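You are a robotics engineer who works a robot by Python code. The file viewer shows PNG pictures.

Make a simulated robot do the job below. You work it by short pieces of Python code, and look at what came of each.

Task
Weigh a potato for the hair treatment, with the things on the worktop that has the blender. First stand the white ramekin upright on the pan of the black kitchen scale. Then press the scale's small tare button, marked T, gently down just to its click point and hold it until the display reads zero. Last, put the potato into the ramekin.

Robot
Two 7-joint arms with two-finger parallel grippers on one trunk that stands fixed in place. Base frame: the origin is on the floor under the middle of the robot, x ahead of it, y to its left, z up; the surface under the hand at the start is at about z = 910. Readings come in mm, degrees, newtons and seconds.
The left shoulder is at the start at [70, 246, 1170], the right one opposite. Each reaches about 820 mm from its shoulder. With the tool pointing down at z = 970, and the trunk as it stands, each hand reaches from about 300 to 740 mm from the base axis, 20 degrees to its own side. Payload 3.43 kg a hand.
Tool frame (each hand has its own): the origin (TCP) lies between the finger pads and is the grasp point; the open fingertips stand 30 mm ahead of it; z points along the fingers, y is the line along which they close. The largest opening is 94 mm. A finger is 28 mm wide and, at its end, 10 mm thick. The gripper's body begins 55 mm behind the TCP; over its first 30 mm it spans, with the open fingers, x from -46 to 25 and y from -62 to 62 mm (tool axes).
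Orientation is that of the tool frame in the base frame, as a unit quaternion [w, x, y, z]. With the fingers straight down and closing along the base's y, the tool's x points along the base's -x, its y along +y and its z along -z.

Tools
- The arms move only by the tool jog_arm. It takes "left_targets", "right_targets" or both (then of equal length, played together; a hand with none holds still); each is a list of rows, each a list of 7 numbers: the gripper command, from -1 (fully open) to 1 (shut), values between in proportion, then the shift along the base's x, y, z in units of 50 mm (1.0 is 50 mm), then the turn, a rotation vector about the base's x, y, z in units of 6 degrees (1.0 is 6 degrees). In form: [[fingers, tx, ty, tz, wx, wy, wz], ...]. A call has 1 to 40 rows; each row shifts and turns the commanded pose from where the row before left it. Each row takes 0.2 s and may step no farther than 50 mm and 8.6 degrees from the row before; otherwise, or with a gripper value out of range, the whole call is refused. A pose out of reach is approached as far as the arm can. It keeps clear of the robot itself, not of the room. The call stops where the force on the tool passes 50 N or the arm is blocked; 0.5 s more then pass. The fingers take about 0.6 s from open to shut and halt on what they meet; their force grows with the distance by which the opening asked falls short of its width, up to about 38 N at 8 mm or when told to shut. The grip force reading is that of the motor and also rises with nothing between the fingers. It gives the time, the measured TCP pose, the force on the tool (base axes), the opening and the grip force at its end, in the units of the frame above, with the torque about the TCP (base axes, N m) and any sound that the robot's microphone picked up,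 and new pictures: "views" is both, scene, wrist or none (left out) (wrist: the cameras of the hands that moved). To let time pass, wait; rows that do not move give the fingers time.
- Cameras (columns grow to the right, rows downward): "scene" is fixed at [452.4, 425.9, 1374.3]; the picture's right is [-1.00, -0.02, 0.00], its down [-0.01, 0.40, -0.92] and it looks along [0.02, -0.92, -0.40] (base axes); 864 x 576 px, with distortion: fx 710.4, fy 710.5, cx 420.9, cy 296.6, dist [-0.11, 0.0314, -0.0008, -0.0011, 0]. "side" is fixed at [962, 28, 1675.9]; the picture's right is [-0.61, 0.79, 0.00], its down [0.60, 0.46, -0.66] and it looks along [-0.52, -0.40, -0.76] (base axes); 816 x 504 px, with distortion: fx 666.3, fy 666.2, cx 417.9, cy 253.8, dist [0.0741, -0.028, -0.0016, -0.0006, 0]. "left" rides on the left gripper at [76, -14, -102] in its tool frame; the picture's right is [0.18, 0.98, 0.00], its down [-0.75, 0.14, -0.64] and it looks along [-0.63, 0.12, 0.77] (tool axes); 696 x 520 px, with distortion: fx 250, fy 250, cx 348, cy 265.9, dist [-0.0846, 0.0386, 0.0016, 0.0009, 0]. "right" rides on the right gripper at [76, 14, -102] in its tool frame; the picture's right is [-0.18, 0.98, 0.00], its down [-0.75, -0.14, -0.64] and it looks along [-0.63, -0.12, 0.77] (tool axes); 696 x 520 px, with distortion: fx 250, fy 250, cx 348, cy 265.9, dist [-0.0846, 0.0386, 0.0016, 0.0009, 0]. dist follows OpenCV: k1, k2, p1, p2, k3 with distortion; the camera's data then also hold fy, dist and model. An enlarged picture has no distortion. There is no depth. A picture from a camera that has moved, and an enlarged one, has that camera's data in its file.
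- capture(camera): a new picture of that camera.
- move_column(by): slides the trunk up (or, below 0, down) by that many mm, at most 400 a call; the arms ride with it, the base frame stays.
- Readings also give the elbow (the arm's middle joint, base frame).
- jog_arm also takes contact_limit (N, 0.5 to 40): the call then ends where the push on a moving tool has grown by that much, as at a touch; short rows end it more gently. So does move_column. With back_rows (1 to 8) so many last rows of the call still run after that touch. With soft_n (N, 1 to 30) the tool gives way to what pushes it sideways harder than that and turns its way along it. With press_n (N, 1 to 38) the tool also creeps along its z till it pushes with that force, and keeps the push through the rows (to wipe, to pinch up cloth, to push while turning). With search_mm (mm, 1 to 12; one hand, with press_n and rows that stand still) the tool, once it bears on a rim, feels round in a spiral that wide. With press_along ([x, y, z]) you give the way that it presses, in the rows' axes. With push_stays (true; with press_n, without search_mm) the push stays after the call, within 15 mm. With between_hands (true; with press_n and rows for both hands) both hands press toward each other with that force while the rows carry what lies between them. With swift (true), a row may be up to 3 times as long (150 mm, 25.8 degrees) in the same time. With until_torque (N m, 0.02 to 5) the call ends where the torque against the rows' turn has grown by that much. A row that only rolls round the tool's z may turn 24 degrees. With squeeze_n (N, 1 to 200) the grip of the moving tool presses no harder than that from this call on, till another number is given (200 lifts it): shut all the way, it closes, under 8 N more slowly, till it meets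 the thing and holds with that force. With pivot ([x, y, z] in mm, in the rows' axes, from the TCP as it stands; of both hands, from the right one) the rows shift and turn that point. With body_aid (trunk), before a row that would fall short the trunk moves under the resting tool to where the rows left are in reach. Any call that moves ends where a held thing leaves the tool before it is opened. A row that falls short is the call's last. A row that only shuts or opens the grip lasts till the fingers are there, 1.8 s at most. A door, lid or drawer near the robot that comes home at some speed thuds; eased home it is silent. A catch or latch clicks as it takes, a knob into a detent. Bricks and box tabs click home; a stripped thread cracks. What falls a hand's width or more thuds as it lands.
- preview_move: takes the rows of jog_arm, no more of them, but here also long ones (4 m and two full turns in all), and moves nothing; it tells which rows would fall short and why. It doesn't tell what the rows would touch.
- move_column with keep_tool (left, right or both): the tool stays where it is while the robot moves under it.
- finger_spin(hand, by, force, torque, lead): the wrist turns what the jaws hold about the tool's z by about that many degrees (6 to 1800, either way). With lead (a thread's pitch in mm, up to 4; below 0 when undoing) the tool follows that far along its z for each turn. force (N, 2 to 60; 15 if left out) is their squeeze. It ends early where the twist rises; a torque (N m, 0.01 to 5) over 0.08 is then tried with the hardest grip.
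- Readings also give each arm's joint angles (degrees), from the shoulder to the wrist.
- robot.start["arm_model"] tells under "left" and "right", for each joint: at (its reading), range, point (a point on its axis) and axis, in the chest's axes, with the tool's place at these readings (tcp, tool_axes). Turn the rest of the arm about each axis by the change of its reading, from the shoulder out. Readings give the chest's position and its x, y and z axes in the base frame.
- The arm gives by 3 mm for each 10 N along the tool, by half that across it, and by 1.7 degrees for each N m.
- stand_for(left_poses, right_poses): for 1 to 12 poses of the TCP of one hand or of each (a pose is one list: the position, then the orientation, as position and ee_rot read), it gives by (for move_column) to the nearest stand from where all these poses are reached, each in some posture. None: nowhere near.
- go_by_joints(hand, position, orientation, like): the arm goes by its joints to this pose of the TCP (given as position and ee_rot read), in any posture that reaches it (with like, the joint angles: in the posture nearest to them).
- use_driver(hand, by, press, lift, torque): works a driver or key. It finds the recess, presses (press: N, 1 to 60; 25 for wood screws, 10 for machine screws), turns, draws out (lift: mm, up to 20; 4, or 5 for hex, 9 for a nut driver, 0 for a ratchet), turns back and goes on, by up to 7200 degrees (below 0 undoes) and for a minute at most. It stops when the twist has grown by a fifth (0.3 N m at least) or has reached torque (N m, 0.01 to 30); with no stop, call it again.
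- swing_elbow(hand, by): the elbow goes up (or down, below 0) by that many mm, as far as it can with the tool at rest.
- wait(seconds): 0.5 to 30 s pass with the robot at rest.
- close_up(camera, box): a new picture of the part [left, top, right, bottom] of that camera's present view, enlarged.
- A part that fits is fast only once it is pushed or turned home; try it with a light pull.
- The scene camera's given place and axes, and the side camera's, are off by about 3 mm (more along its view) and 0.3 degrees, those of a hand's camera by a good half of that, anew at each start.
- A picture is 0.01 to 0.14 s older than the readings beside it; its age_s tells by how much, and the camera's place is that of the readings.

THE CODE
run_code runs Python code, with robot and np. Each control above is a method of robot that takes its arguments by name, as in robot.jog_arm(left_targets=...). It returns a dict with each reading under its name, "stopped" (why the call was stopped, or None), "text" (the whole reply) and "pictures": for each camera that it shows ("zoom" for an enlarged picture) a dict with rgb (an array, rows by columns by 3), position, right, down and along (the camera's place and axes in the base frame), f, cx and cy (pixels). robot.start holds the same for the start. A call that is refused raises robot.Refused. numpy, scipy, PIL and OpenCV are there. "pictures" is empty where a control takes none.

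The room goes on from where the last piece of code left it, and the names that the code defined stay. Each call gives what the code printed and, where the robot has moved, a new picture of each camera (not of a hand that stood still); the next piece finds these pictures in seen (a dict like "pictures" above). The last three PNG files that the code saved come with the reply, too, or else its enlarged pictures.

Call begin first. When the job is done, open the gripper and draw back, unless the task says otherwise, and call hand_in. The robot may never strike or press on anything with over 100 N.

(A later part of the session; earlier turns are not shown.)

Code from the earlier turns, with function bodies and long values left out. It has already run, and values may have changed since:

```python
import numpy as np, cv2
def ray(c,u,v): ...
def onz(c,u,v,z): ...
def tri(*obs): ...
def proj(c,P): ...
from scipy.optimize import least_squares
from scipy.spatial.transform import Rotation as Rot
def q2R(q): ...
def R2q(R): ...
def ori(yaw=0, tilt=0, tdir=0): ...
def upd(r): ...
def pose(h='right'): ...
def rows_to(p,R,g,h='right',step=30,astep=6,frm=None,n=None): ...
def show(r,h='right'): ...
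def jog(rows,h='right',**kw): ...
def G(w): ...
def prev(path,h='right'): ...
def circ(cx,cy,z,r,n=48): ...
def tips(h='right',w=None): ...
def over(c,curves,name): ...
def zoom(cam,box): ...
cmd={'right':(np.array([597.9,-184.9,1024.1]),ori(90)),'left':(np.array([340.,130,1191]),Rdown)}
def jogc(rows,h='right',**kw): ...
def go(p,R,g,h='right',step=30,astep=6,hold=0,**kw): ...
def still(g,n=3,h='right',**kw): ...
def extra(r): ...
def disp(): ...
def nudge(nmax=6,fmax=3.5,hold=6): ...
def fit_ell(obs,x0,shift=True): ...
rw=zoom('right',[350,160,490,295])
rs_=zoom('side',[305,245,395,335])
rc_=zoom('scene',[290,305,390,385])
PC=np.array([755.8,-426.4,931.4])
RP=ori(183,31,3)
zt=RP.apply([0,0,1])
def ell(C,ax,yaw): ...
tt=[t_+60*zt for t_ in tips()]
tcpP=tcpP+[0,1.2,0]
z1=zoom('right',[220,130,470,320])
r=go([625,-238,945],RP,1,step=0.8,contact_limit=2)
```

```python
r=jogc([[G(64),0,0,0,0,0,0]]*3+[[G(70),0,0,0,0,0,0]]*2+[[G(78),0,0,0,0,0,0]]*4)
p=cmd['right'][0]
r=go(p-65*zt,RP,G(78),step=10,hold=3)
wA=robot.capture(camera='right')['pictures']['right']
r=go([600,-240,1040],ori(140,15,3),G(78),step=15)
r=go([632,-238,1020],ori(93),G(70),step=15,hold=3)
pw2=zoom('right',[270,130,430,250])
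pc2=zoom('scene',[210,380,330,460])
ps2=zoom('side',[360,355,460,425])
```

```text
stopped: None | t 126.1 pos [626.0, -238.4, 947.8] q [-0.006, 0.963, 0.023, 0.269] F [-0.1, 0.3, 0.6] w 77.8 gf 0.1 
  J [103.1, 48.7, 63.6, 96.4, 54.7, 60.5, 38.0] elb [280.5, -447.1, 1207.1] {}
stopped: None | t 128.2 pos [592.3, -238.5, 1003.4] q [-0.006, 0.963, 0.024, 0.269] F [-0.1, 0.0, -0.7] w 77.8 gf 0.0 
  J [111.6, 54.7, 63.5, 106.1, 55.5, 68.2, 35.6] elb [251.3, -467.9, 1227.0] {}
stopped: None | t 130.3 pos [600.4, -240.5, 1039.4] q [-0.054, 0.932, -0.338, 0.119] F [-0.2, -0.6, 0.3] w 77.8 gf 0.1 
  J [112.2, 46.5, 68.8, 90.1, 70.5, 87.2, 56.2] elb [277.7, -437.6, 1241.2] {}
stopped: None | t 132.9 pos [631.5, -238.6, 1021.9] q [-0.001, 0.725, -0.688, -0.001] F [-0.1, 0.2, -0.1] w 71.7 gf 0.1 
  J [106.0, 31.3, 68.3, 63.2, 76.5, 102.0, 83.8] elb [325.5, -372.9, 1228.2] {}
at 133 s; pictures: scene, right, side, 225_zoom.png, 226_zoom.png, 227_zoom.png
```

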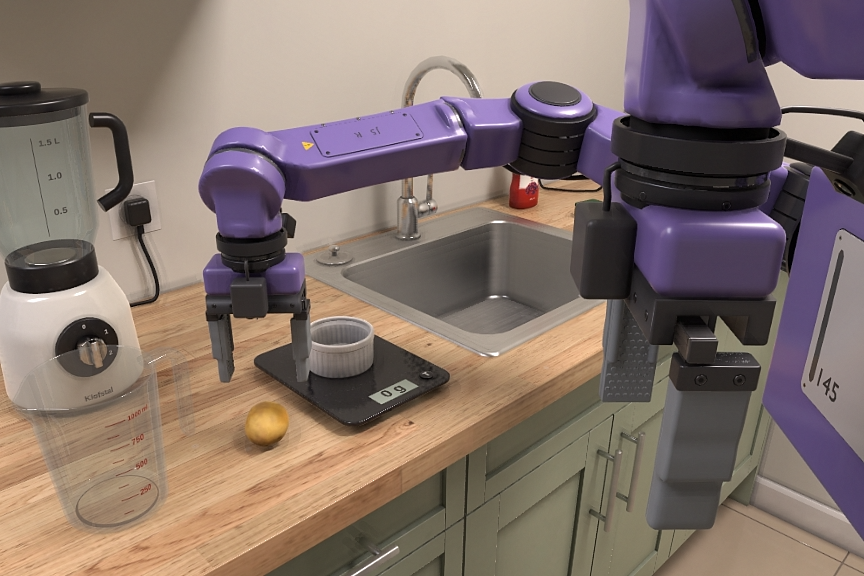

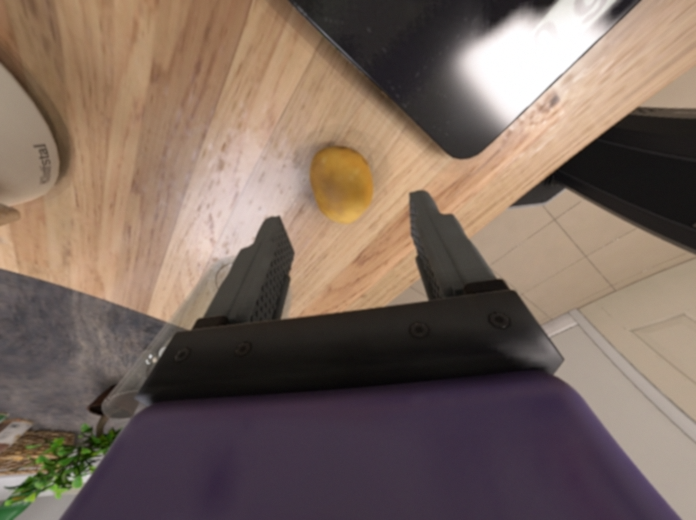

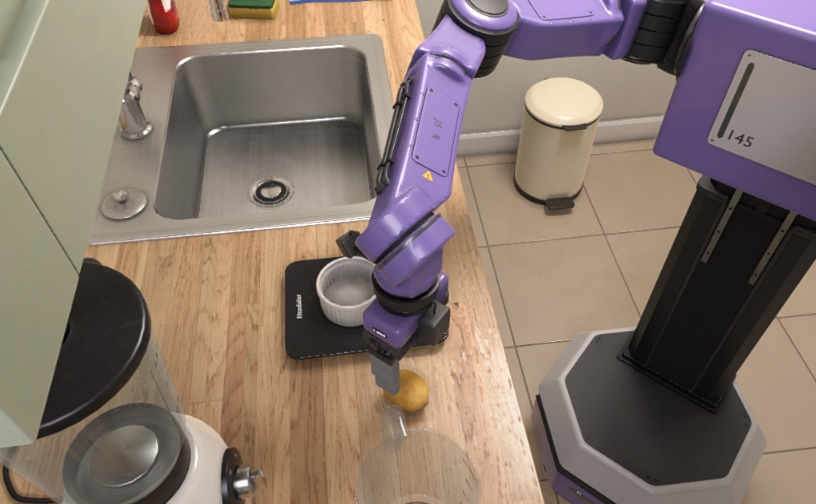

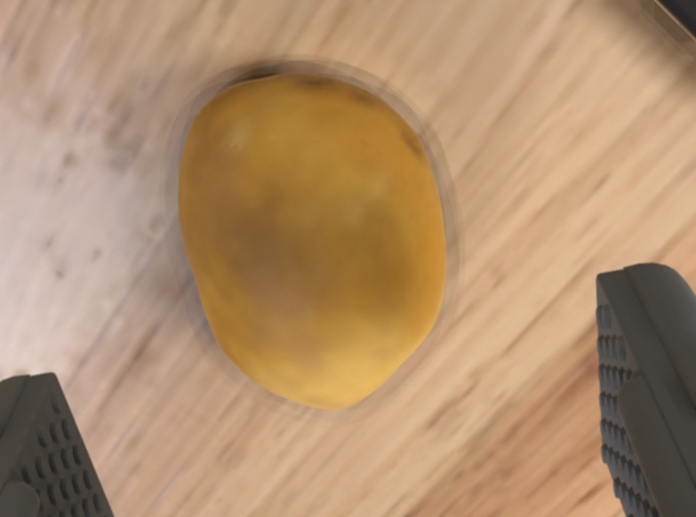

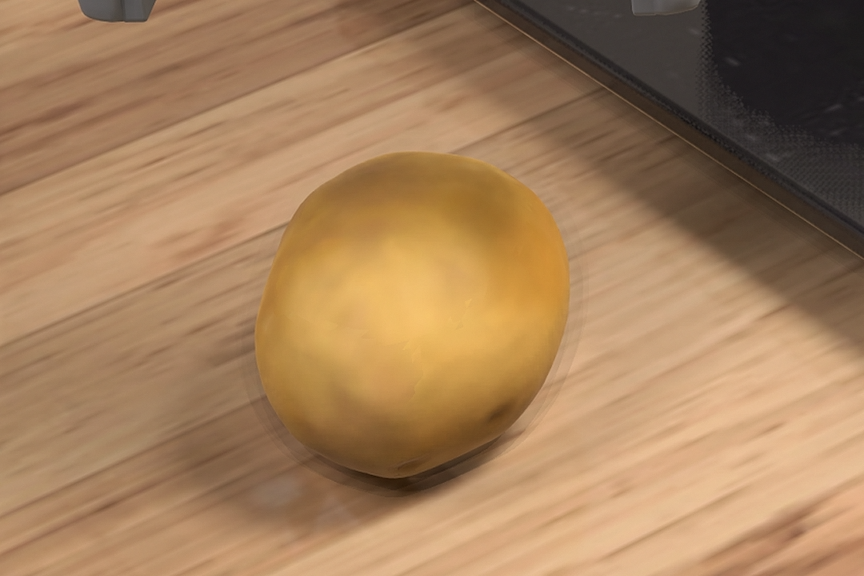

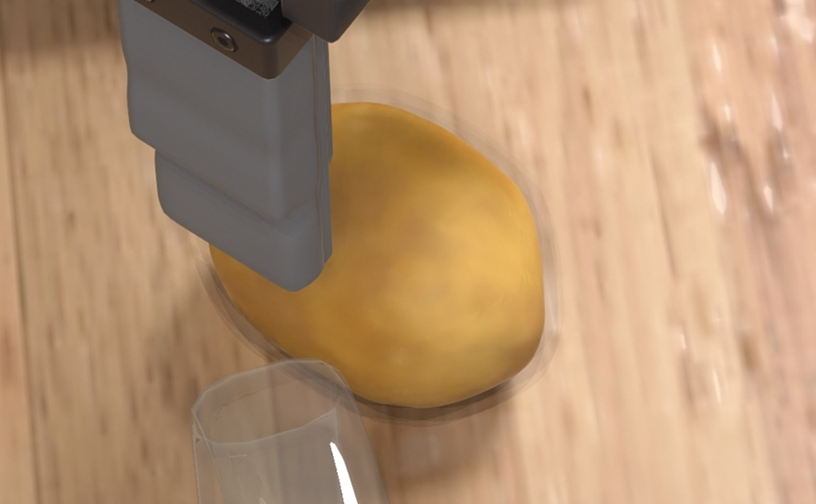

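```python
ow=[(178,195),(186,135),(215,97),(265,76),(320,75),(380,100),(420,145),(440,205),(445,270),(432,325),(385,380),(335,408),(280,398),(230,360),(200,300)]
oc=[(255,335),(272,265),(305,200),(355,165),(415,152),(480,162),(535,195),(565,250),(568,305),(550,370),(510,428),(450,462),(400,477),(330,462),(280,420)]
os_=[(210,250),(365,102),(430,120),(495,165),(530,215),(544,300),(535,352),(490,390),(420,407),(235,305)]
f=fit_ell([(pw2,ow),(pc2,oc),(ps2,os_)],[636,-238,931,31,24,22,94,0,0]);np.set_printoptions(suppress=True);print(f.x.round(1),np.abs(f.fun).max())
PC2=f.x[:3].copy()
# ramekin rim: inner edge seen from wrist, side, scene
def fit_rim(obs,x0):
    def res(x):
        out=[]
        for i,(c_,pts) in enumerate(obs):
            sh=x[4+2*(i-1):6+2*(i-1)] if i else 0
            for p in pts: out.append(np.linalg.norm(onz(c_,*p,x[2])[:2]+sh-x[:2])-x[3])
        return np.r_[out,(x[4:]-np.tile([-2.2,0.5],len(obs)-1))*0.7]
    return least_squares(res,np.r_[x0,np.zeros(2*(len(obs)-1))])
iw=[(168,258),(230,200),(300,165),(360,155),(430,170),(485,215),(510,270),(495,335),(445,395),(370,435),(290,443),(220,433)]
is_=[(240,220),(265,155),(330,105),(410,87),(490,105),(552,155),(574,215),(550,280),(480,328),(405,341),(325,325),(262,280)]
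ic=[(193,205),(225,160),(310,122),(430,108),(550,122),(625,158),(652,195),(615,242),(530,277),(420,290),(300,279),(220,245)]
f=fit_rim([(rw,iw),(rs_,is_),(rc_,ic)],[570,-385,975,40]);print(f.x.round(1),np.abs(f.fun).max())
RC=f.x[:4].copy()
hb=[onz(ps2,*p,1045).round(0) for p in [(193,405),(235,375),(320,360),(350,395)]];print('handle top outer',hb)
```

```text
[ 636.1 -238.2  932.1   31.9   24.5   21.4   93.9    1.9    3.6   -2.7
   -1.1    1.5   -2.5    1.2    0.6] 1.1173454285398565
[ 568.9 -384.   972.9   39.3   -6.1    0.2   -5.5   -0.7] 3.0133051057495095
handle top outer [array([ 724., -204., 1045.]), array([ 716., -203., 1045.]), array([ 707., -194., 1045.]), array([ 709., -188., 1045.])]
at 133 s; pictures: none, as the robot has not moved
```

```python
RV=ori(94)
r=go([636,-238,1000],RV,G(64),step=6,hold=1)
r=go([636,-238,956],RV,G(64),step=4,contact_limit=3)
if not r['stopped']:
    r=still(G(56),2)
    r=still(1,7,squeeze_n=10)
z1=zoom('right',[220,130,470,320])
z2=zoom('scene',[190,360,330,455])
```

```text
stopped: None | t 135.1 pos [635.5, -238.1, 1000.9] q [-0.001, 0.732, -0.682, -0.001] F [-0.5, 0.7, 0.9] w 66.2 gf 0.0 
  J [103.7, 30.6, 68.4, 62.0, 76.7, 99.9, 83.4] elb [326.8, -369.9, 1221.9] {}
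stopped: None | t 138.6 pos [635.1, -237.6, 957.3] q [-0.001, 0.731, -0.682, -0.002] F [-0.5, -0.6, 0.3] w 64.5 gf 0.0 
  J [99.0, 30.4, 68.7, 61.4, 76.6, 95.0, 85.6] elb [330.4, -368.2, 1201.2] {}
stopped: None | t 139.5 pos [636.2, -238.3, 955.9] q [-0.001, 0.731, -0.682, -0.002] F [-0.5, -1.4, 0.2] w 55.7 gf 0.0 
  J [99.1, 30.6, 68.7, 61.7, 76.6, 94.9, 85.7] elb [331.2, -368.9, 1202.3] {}
stopped: None | t 141.9 pos [636.7, -238.4, 955.6] q [-0.001, 0.731, -0.682, -0.002] F [0.5, 1.2, 1.0] w 45.3 gf 7.0 
  J [99.0, 30.4, 68.7, 61.4, 76.6, 94.9, 85.6] elb [330.4, -366.8, 1201.4] {}
at 142 s; pictures: scene, right, side, 233_zoom.png, 234_zoom.png
```

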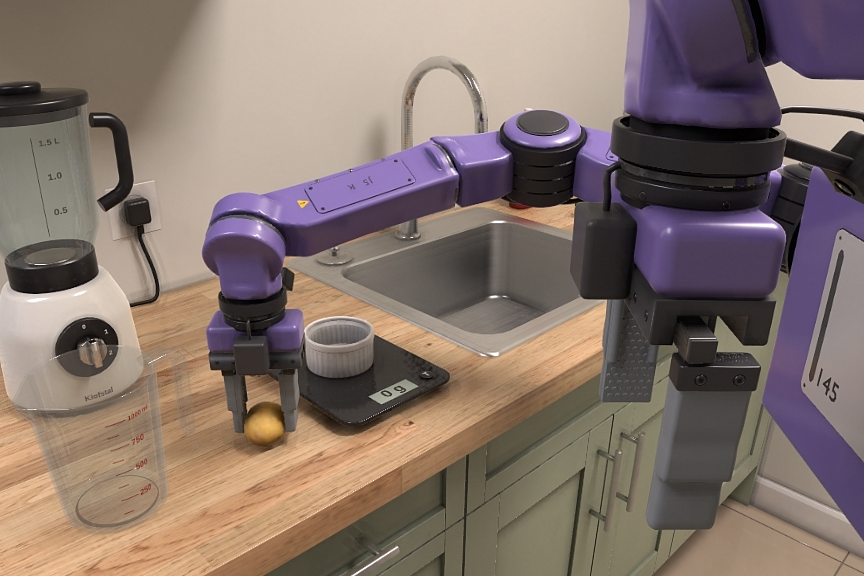

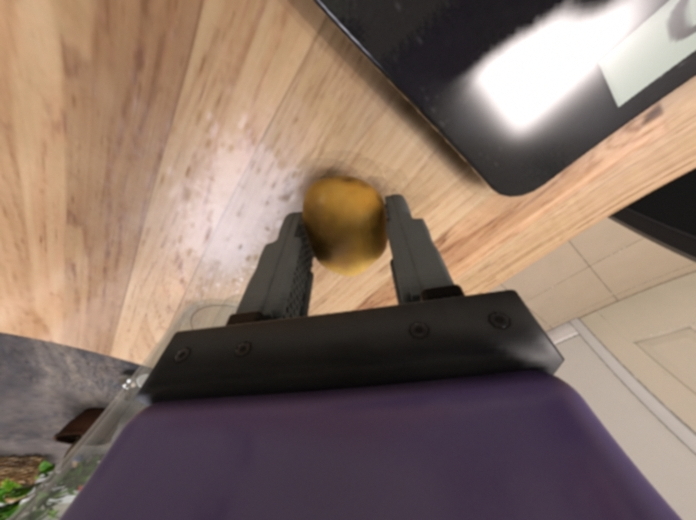

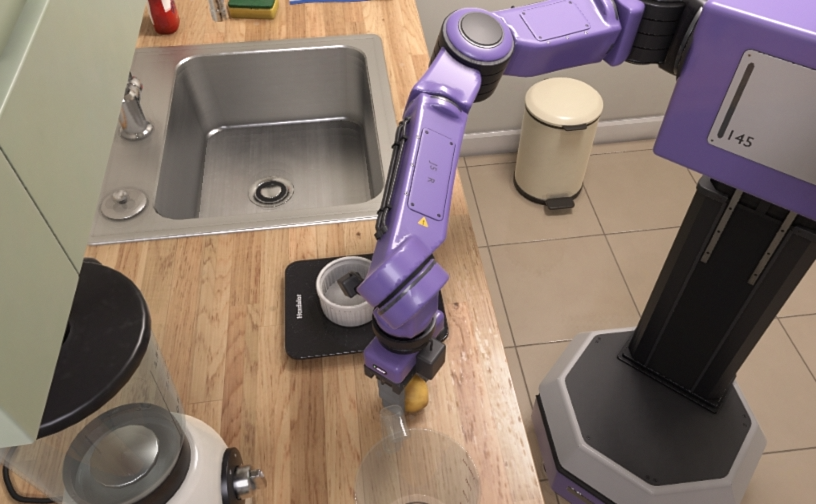

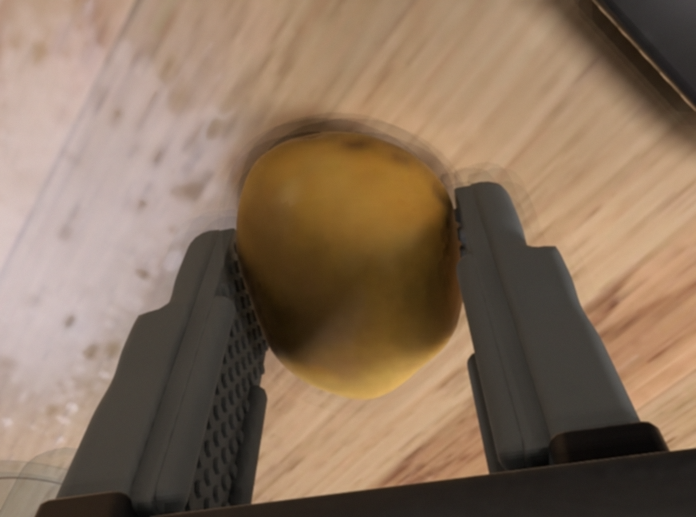

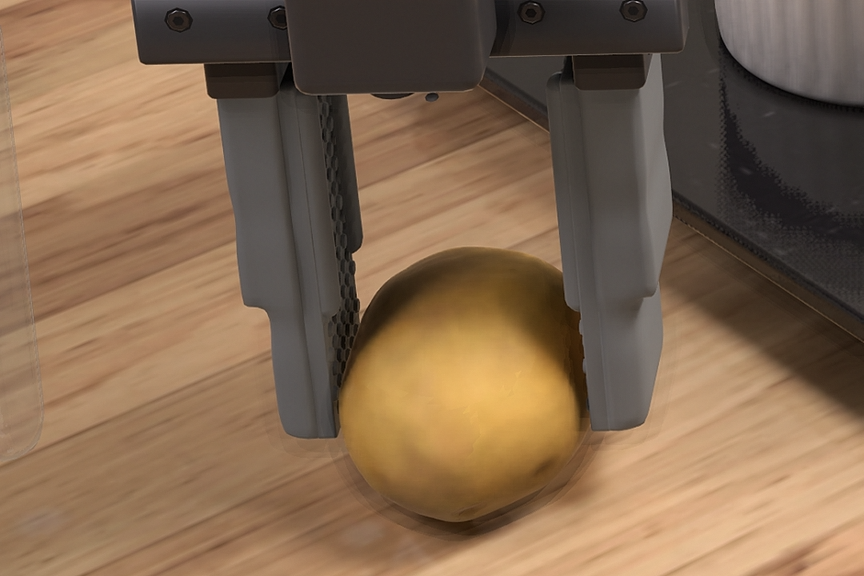

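```python
r=go([635,-238,968],RV,1,step=3,hold=4)
assert r['right_width']>42 and not r['stopped']
r=go([625,-245,1040],RV,1,step=10)
assert r['right_width']>42 and not r['stopped']
r=go([570.5,-385,1040],RV,1,step=14)
r=go([570.5,-385,1022],RV,1,step=5,hold=4)
cur=[circ(570.5,-385,975,45.3),circ(570.5,-385,975,40)]+tips()
z1=zoom('right',[250,120,450,280]);over(z1,cur,'o1.png')
z2=zoom('scene',[280,270,400,385]);over(z2,cur,'o2.png')
z3=zoom('side',[295,225,405,335]);over(z3,cur,'o3.png')
```

```text
stopped: None | t 143.8 pos [635.0, -238.4, 967.9] q [-0.001, 0.731, -0.682, -0.002] F [0.6, -0.2, -0.7] w 45.3 gf 7.1 
  J [100.4, 30.9, 68.6, 62.3, 76.6, 96.2, 85.3] elb [331.7, -371.2, 1206.3] {}
stopped: None | t 146.2 pos [625.6, -245.5, 1040.9] q [-0.001, 0.731, -0.682, -0.002] F [-0.2, 0.4, -0.3] w 45.3 gf 7.3 
  J [108.7, 32.8, 67.7, 64.9, 76.7, 104.3, 81.7] elb [318.5, -379.0, 1244.4] {}
stopped: None | t 149.1 pos [569.4, -384.0, 1040.5] q [-0.001, 0.732, -0.682, -0.002] F [-0.5, 0.3, -0.6] w 45.3 gf 7.2 
  J [116.1, 54.9, 61.8, 78.2, 72.7, 105.2, 72.1] elb [245.0, -467.4, 1240.1] {}
stopped: None | t 150.7 pos [570.4, -385.6, 1021.9] q [-0.001, 0.731, -0.682, -0.002] F [-0.2, 0.8, -0.7] w 45.3 gf 7.5 
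  J [114.1, 55.2, 61.9, 78.5, 73.0, 102.7, 73.3] elb [248.0, -471.3, 1232.0] {}
at 151 s; pictures: scene, right, side, o1.png, o2.png, o3.png
```

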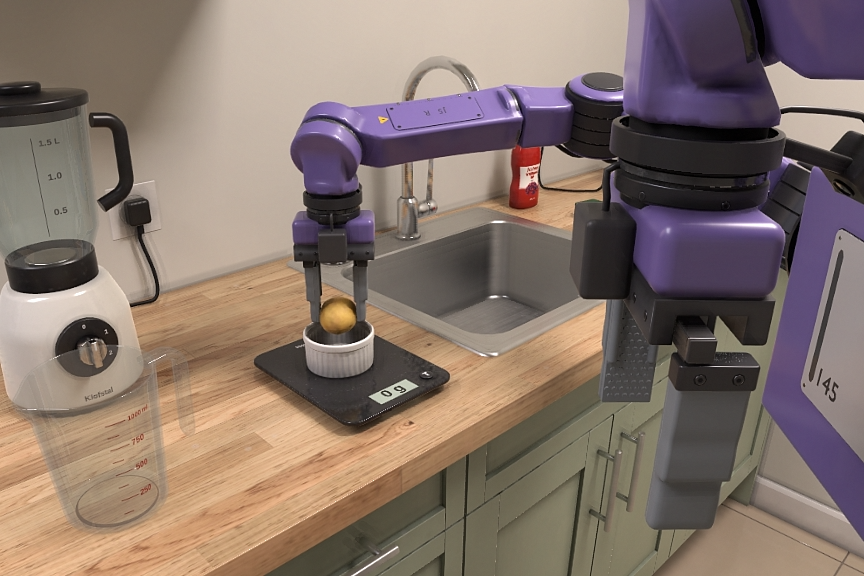

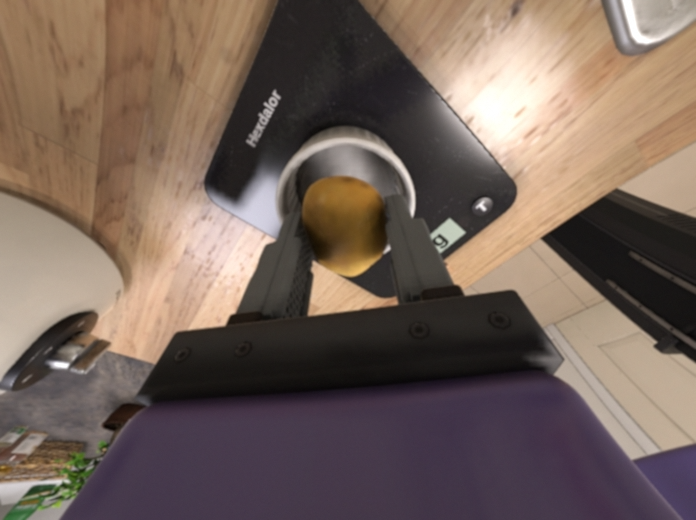

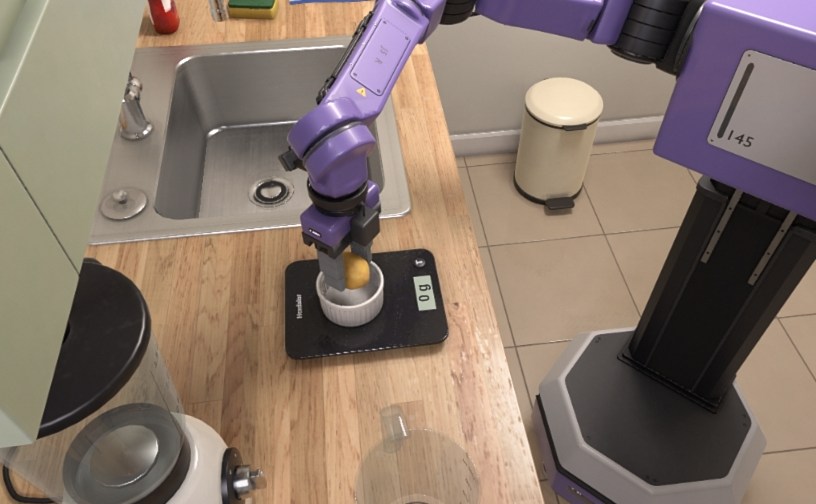

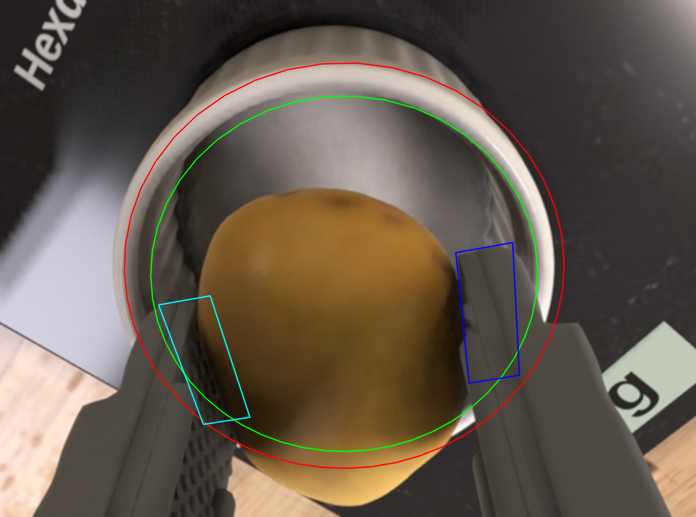

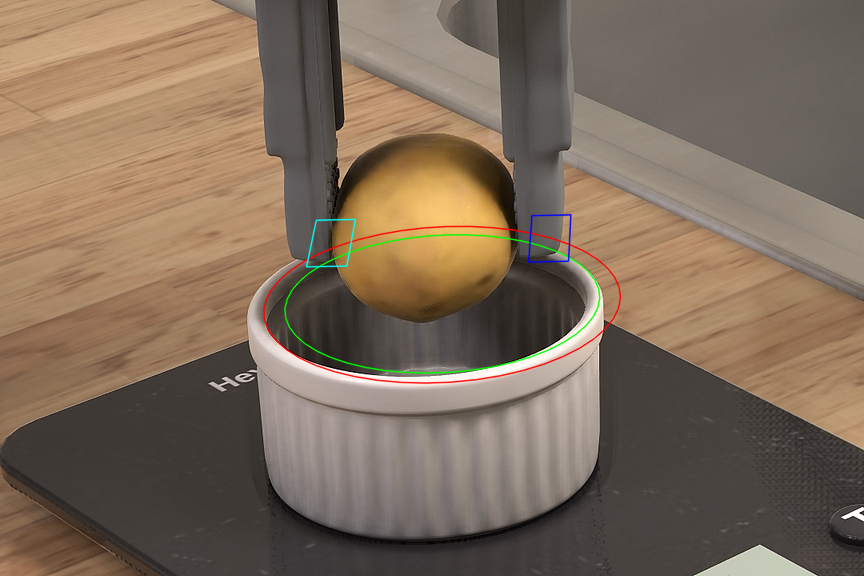

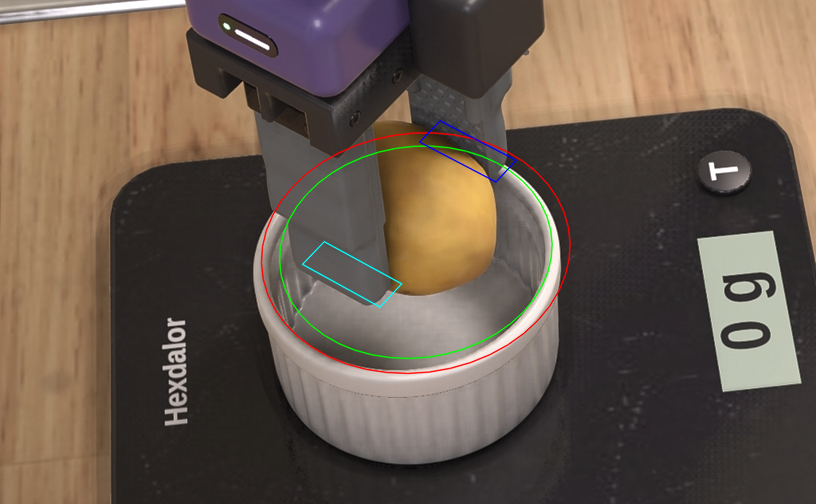

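```python
r=go([571.5,-385,1010],RV,1,step=3,hold=2)
r=go([571.5,-385,988],RV,1,step=1.5,contact_limit=2)
r=still(1,3)
z1=zoom('right',[240,130,460,300])
z2=zoom('scene',[280,280,440,410])
z3=zoom('side',[295,225,455,335])
```

```text
stopped: None | t 152.2 pos [571.2, -384.3, 1010.3] q [-0.001, 0.731, -0.682, -0.002] F [0.5, 0.5, -1.0] w 45.3 gf 6.7 
  J [112.6, 55.3, 62.0, 78.5, 73.3, 101.0, 74.1] elb [246.5, -468.2, 1230.4] {}
stopped: None | t 155.6 pos [572.1, -385.9, 988.7] q [-0.001, 0.731, -0.682, -0.002] F [-0.3, -0.1, -1.0] w 45.3 gf 7.1 
  J [110.2, 55.5, 62.1, 78.9, 73.6, 98.0, 75.8] elb [247.9, -471.2, 1221.9] {}
stopped: None | t 156.3 pos [572.3, -385.8, 988.5] q [-0.001, 0.731, -0.682, -0.002] F [-0.6, -0.4, 0.0] w 45.3 gf 6.6 
  J [110.1, 55.4, 62.1, 78.8, 73.7, 97.9, 75.8] elb [247.9, -471.2, 1221.9] {}
at 156 s; pictures: scene, right, side, 247_zoom.png, 248_zoom.png, 249_zoom.png
```

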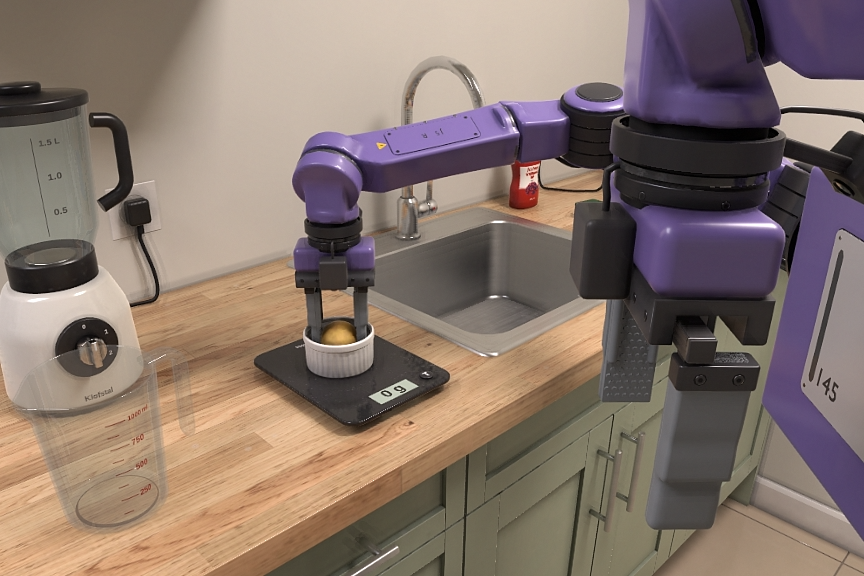

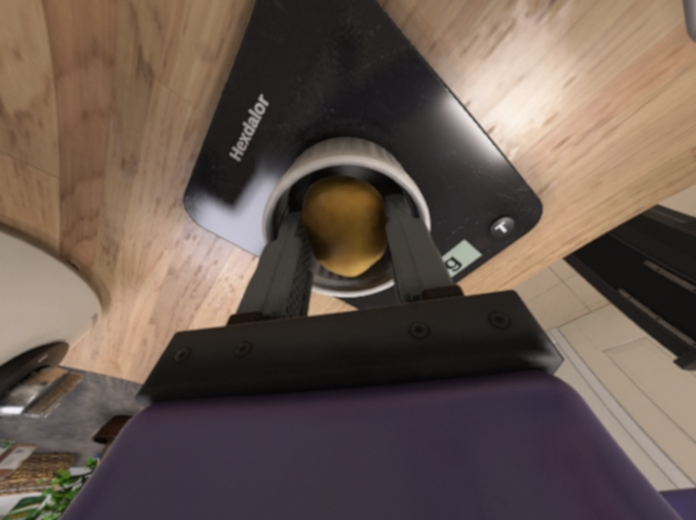

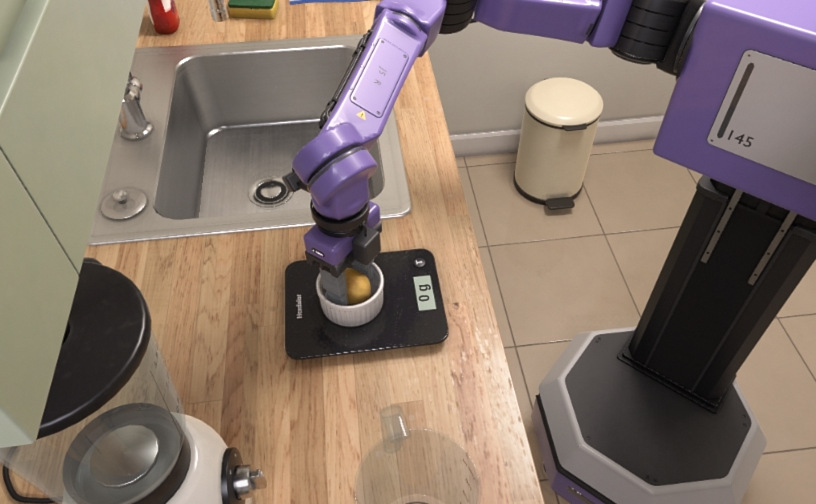

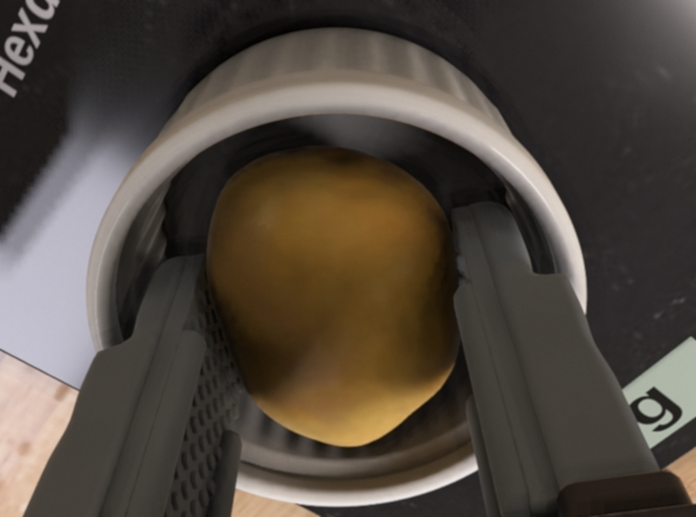

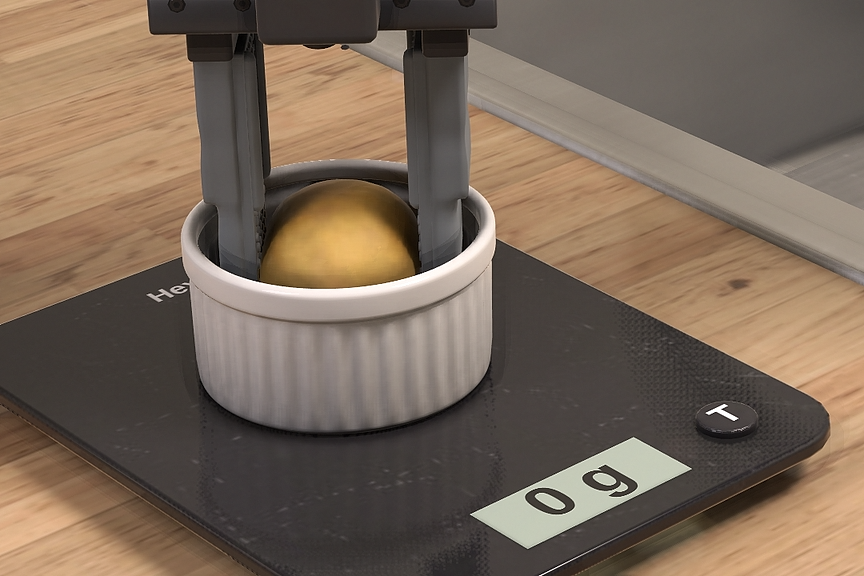

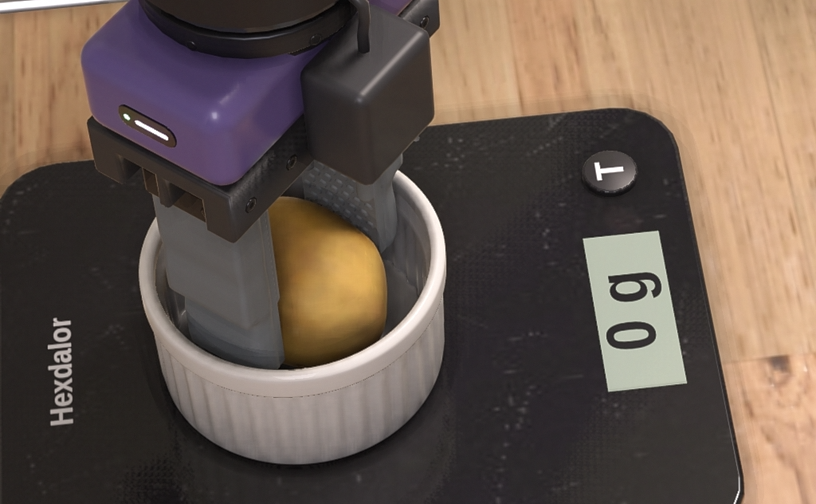

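```python
r=go([571.2,-385,982],RV,1,step=0.8,contact_limit=2)
r=still(1,3)
z2=zoom('scene',[280,280,440,410])
r=still(G(49.5),8)
z2=zoom('scene',[280,280,440,410])
z1=zoom('right',[240,130,460,300])
print(extra(r))
```

```text
stopped: None | t 158.1 pos [571.7, -384.6, 982.9] q [-0.001, 0.731, -0.682, -0.002] F [-0.3, -0.1, -0.9] w 45.3 gf 6.8 
  J [109.5, 55.4, 62.1, 78.8, 73.8, 97.2, 76.2] elb [247.5, -469.1, 1221.0] {}
stopped: None | t 158.8 pos [571.5, -384.9, 982.9] q [-0.001, 0.731, -0.682, -0.002] F [-0.5, 0.2, -0.2] w 45.3 gf 6.8 
  J [109.4, 55.4, 62.1, 78.7, 73.8, 97.1, 76.2] elb [250.3, -470.1, 1220.0] {}
stopped: None | t 160.8 pos [571.7, -385.0, 982.7] q [-0.001, 0.731, -0.682, -0.002] F [0.2, -0.2, -0.4] w 49.3 gf 0.1 
  J [109.3, 55.3, 62.1, 78.6, 73.8, 97.1, 76.1] elb [250.1, -468.9, 1217.5] {}
[]
at 161 s; pictures: scene, right, side, 253_zoom.png, 255_zoom.png, 256_zoom.png
```

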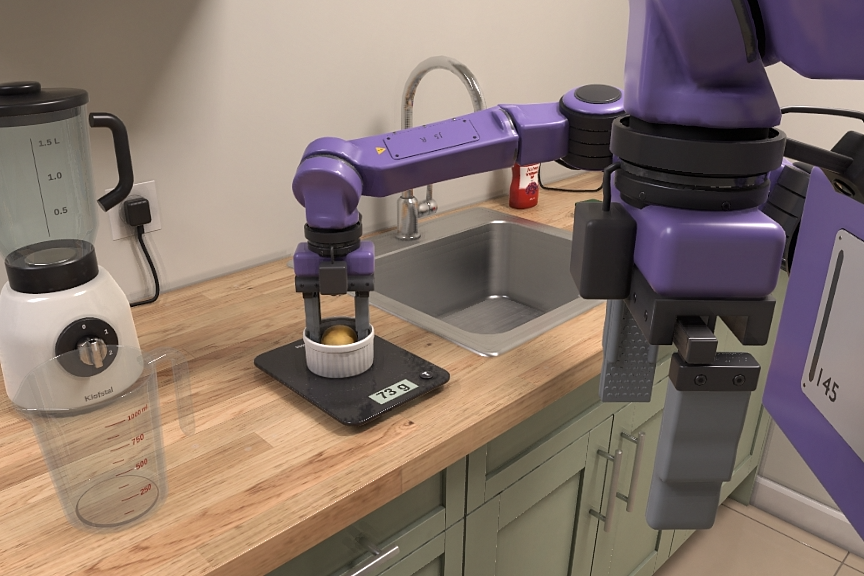

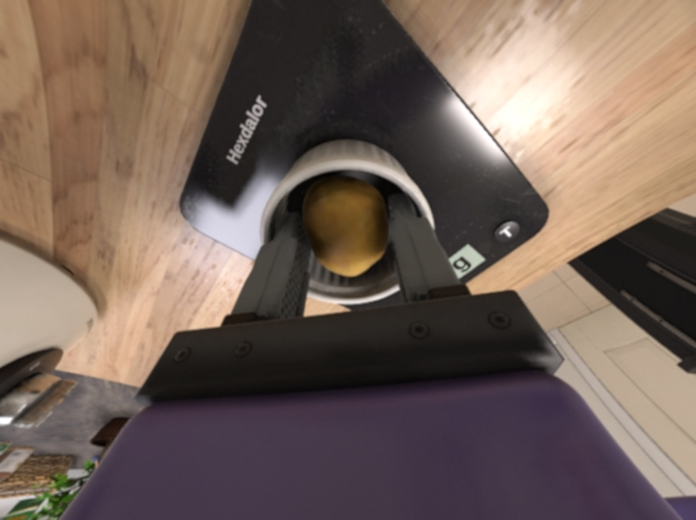

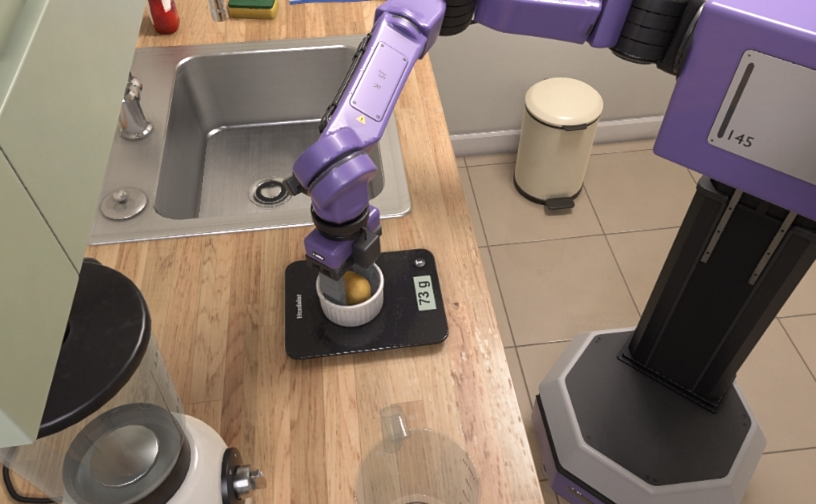

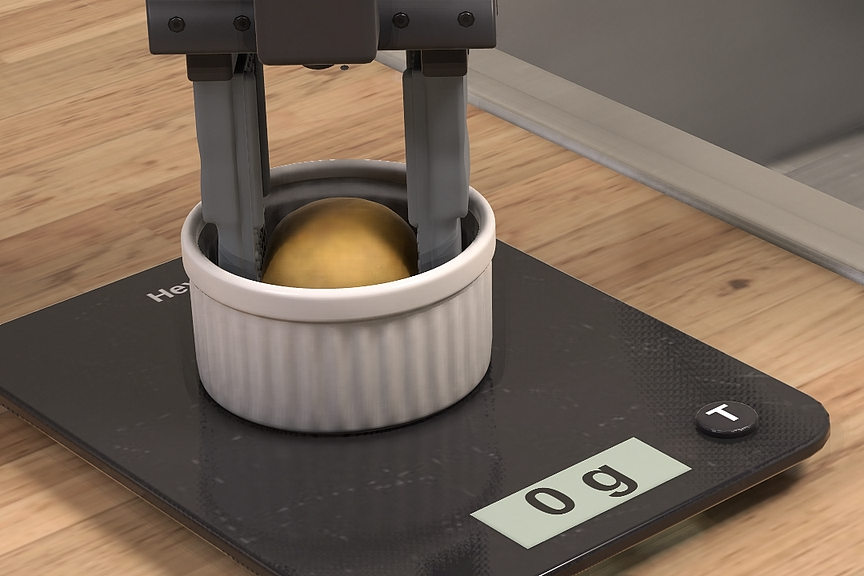

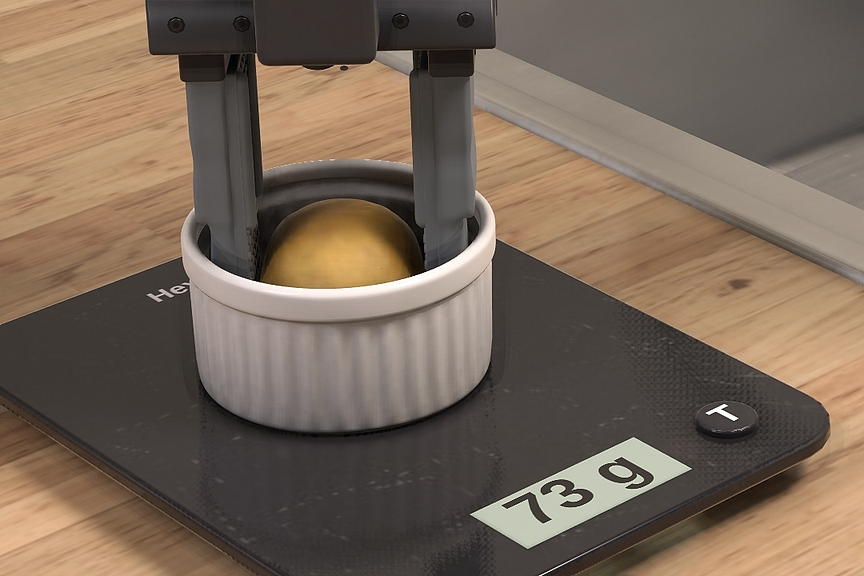

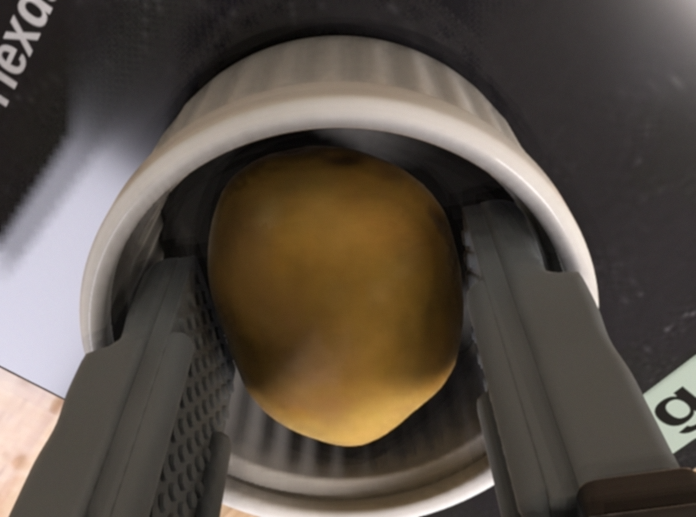

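```python
r=go([571.3,-385,1012],RV,G(49.5),step=2,contact_limit=2)
if not r['stopped']:
    r=go([571,-385,1060],RV,G(49.5),step=10)
    r=go([470,-440,1150],ori(60),-1,step=20)
    r=upd(robot.wait(seconds=3))
z2=zoom('scene',[240,280,470,440])
z3=zoom('side',[270,230,470,380])
```

```text
stopped: None | t 164.5 pos [571.7, -384.6, 1013.0] q [-0.001, 0.731, -0.682, -0.002] F [-0.6, -0.3, 0.6] w 49.3 gf 0.1 
  J [113.0, 55.1, 61.8, 78.5, 73.4, 101.2, 74.2] elb [250.2, -469.1, 1230.8] {}
stopped: None | t 166.2 pos [567.4, -385.3, 1060.4] q [-0.001, 0.731, -0.682, -0.002] F [0.1, -0.1, -1.1] w 49.3 gf 0.0 
  J [118.7, 54.2, 61.0, 77.3, 72.7, 107.9, 70.3] elb [245.3, -467.3, 1249.5] {}
stopped: None | t 168.5 pos [471.0, -440.2, 1151.4] q [0.001, -0.5, 0.866, 0.001] F [-0.2, 0.2, -0.1] w 94.1 gf 0.1 
  J [139.3, 72.0, 58.3, 92.4, 56.0, 132.8, 89.3] elb [153.4, -511.3, 1246.6] {}
at 171 s; pictures: scene, right, side, 262_zoom.png, 263_zoom.png
```

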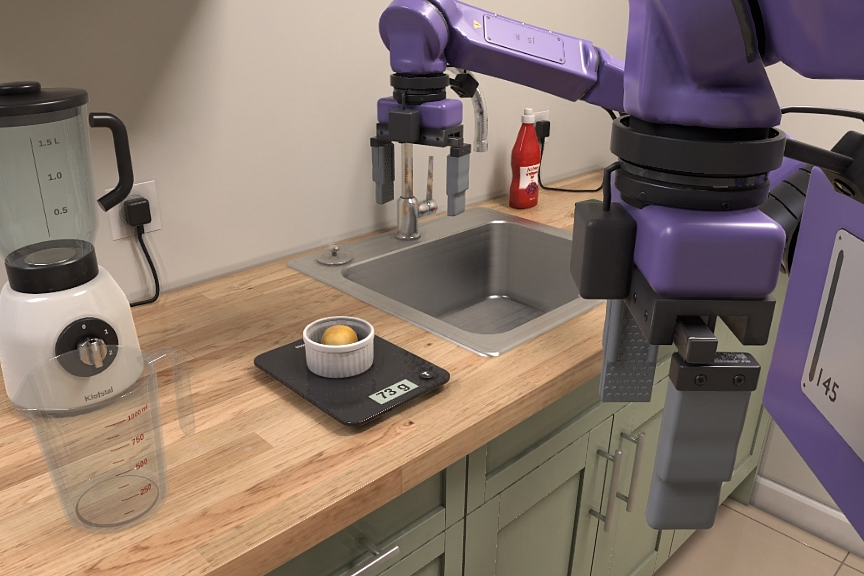

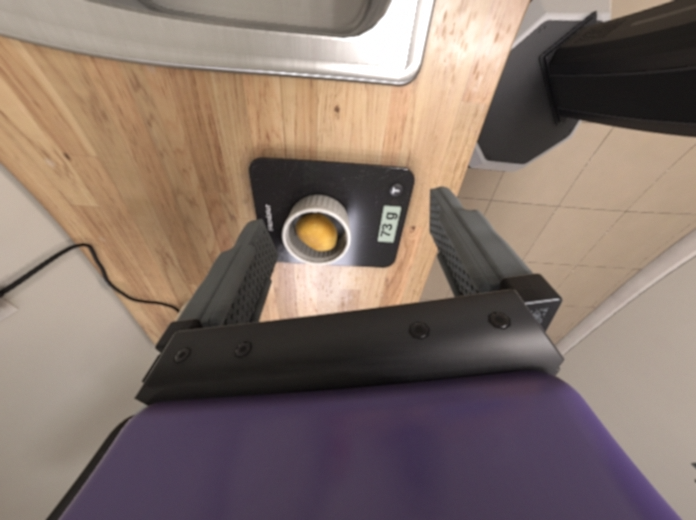

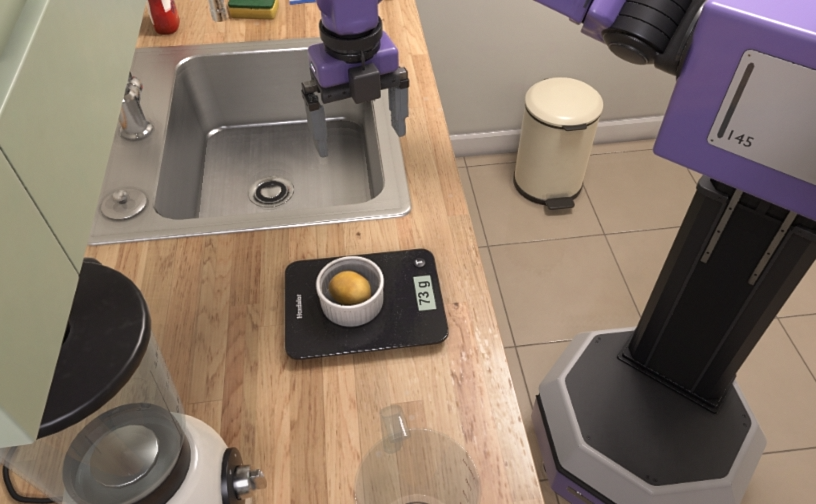

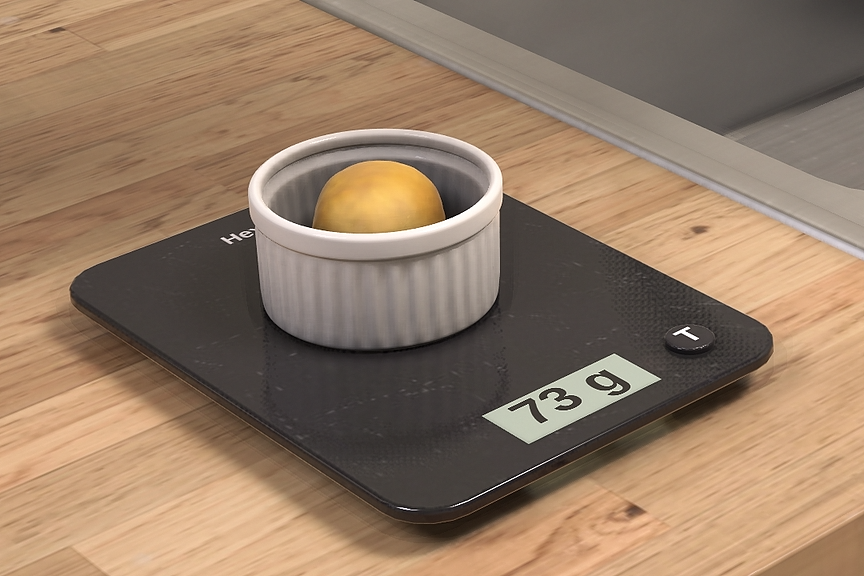

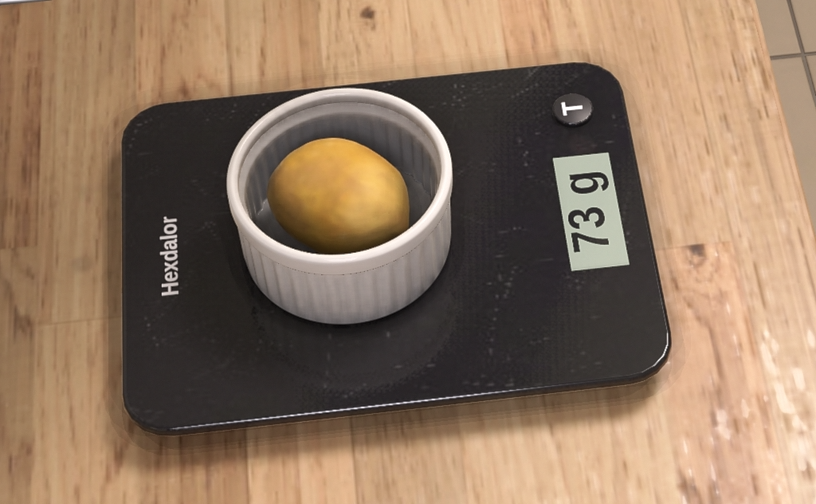

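Request:
hand_in()

```text
Handed in.
```

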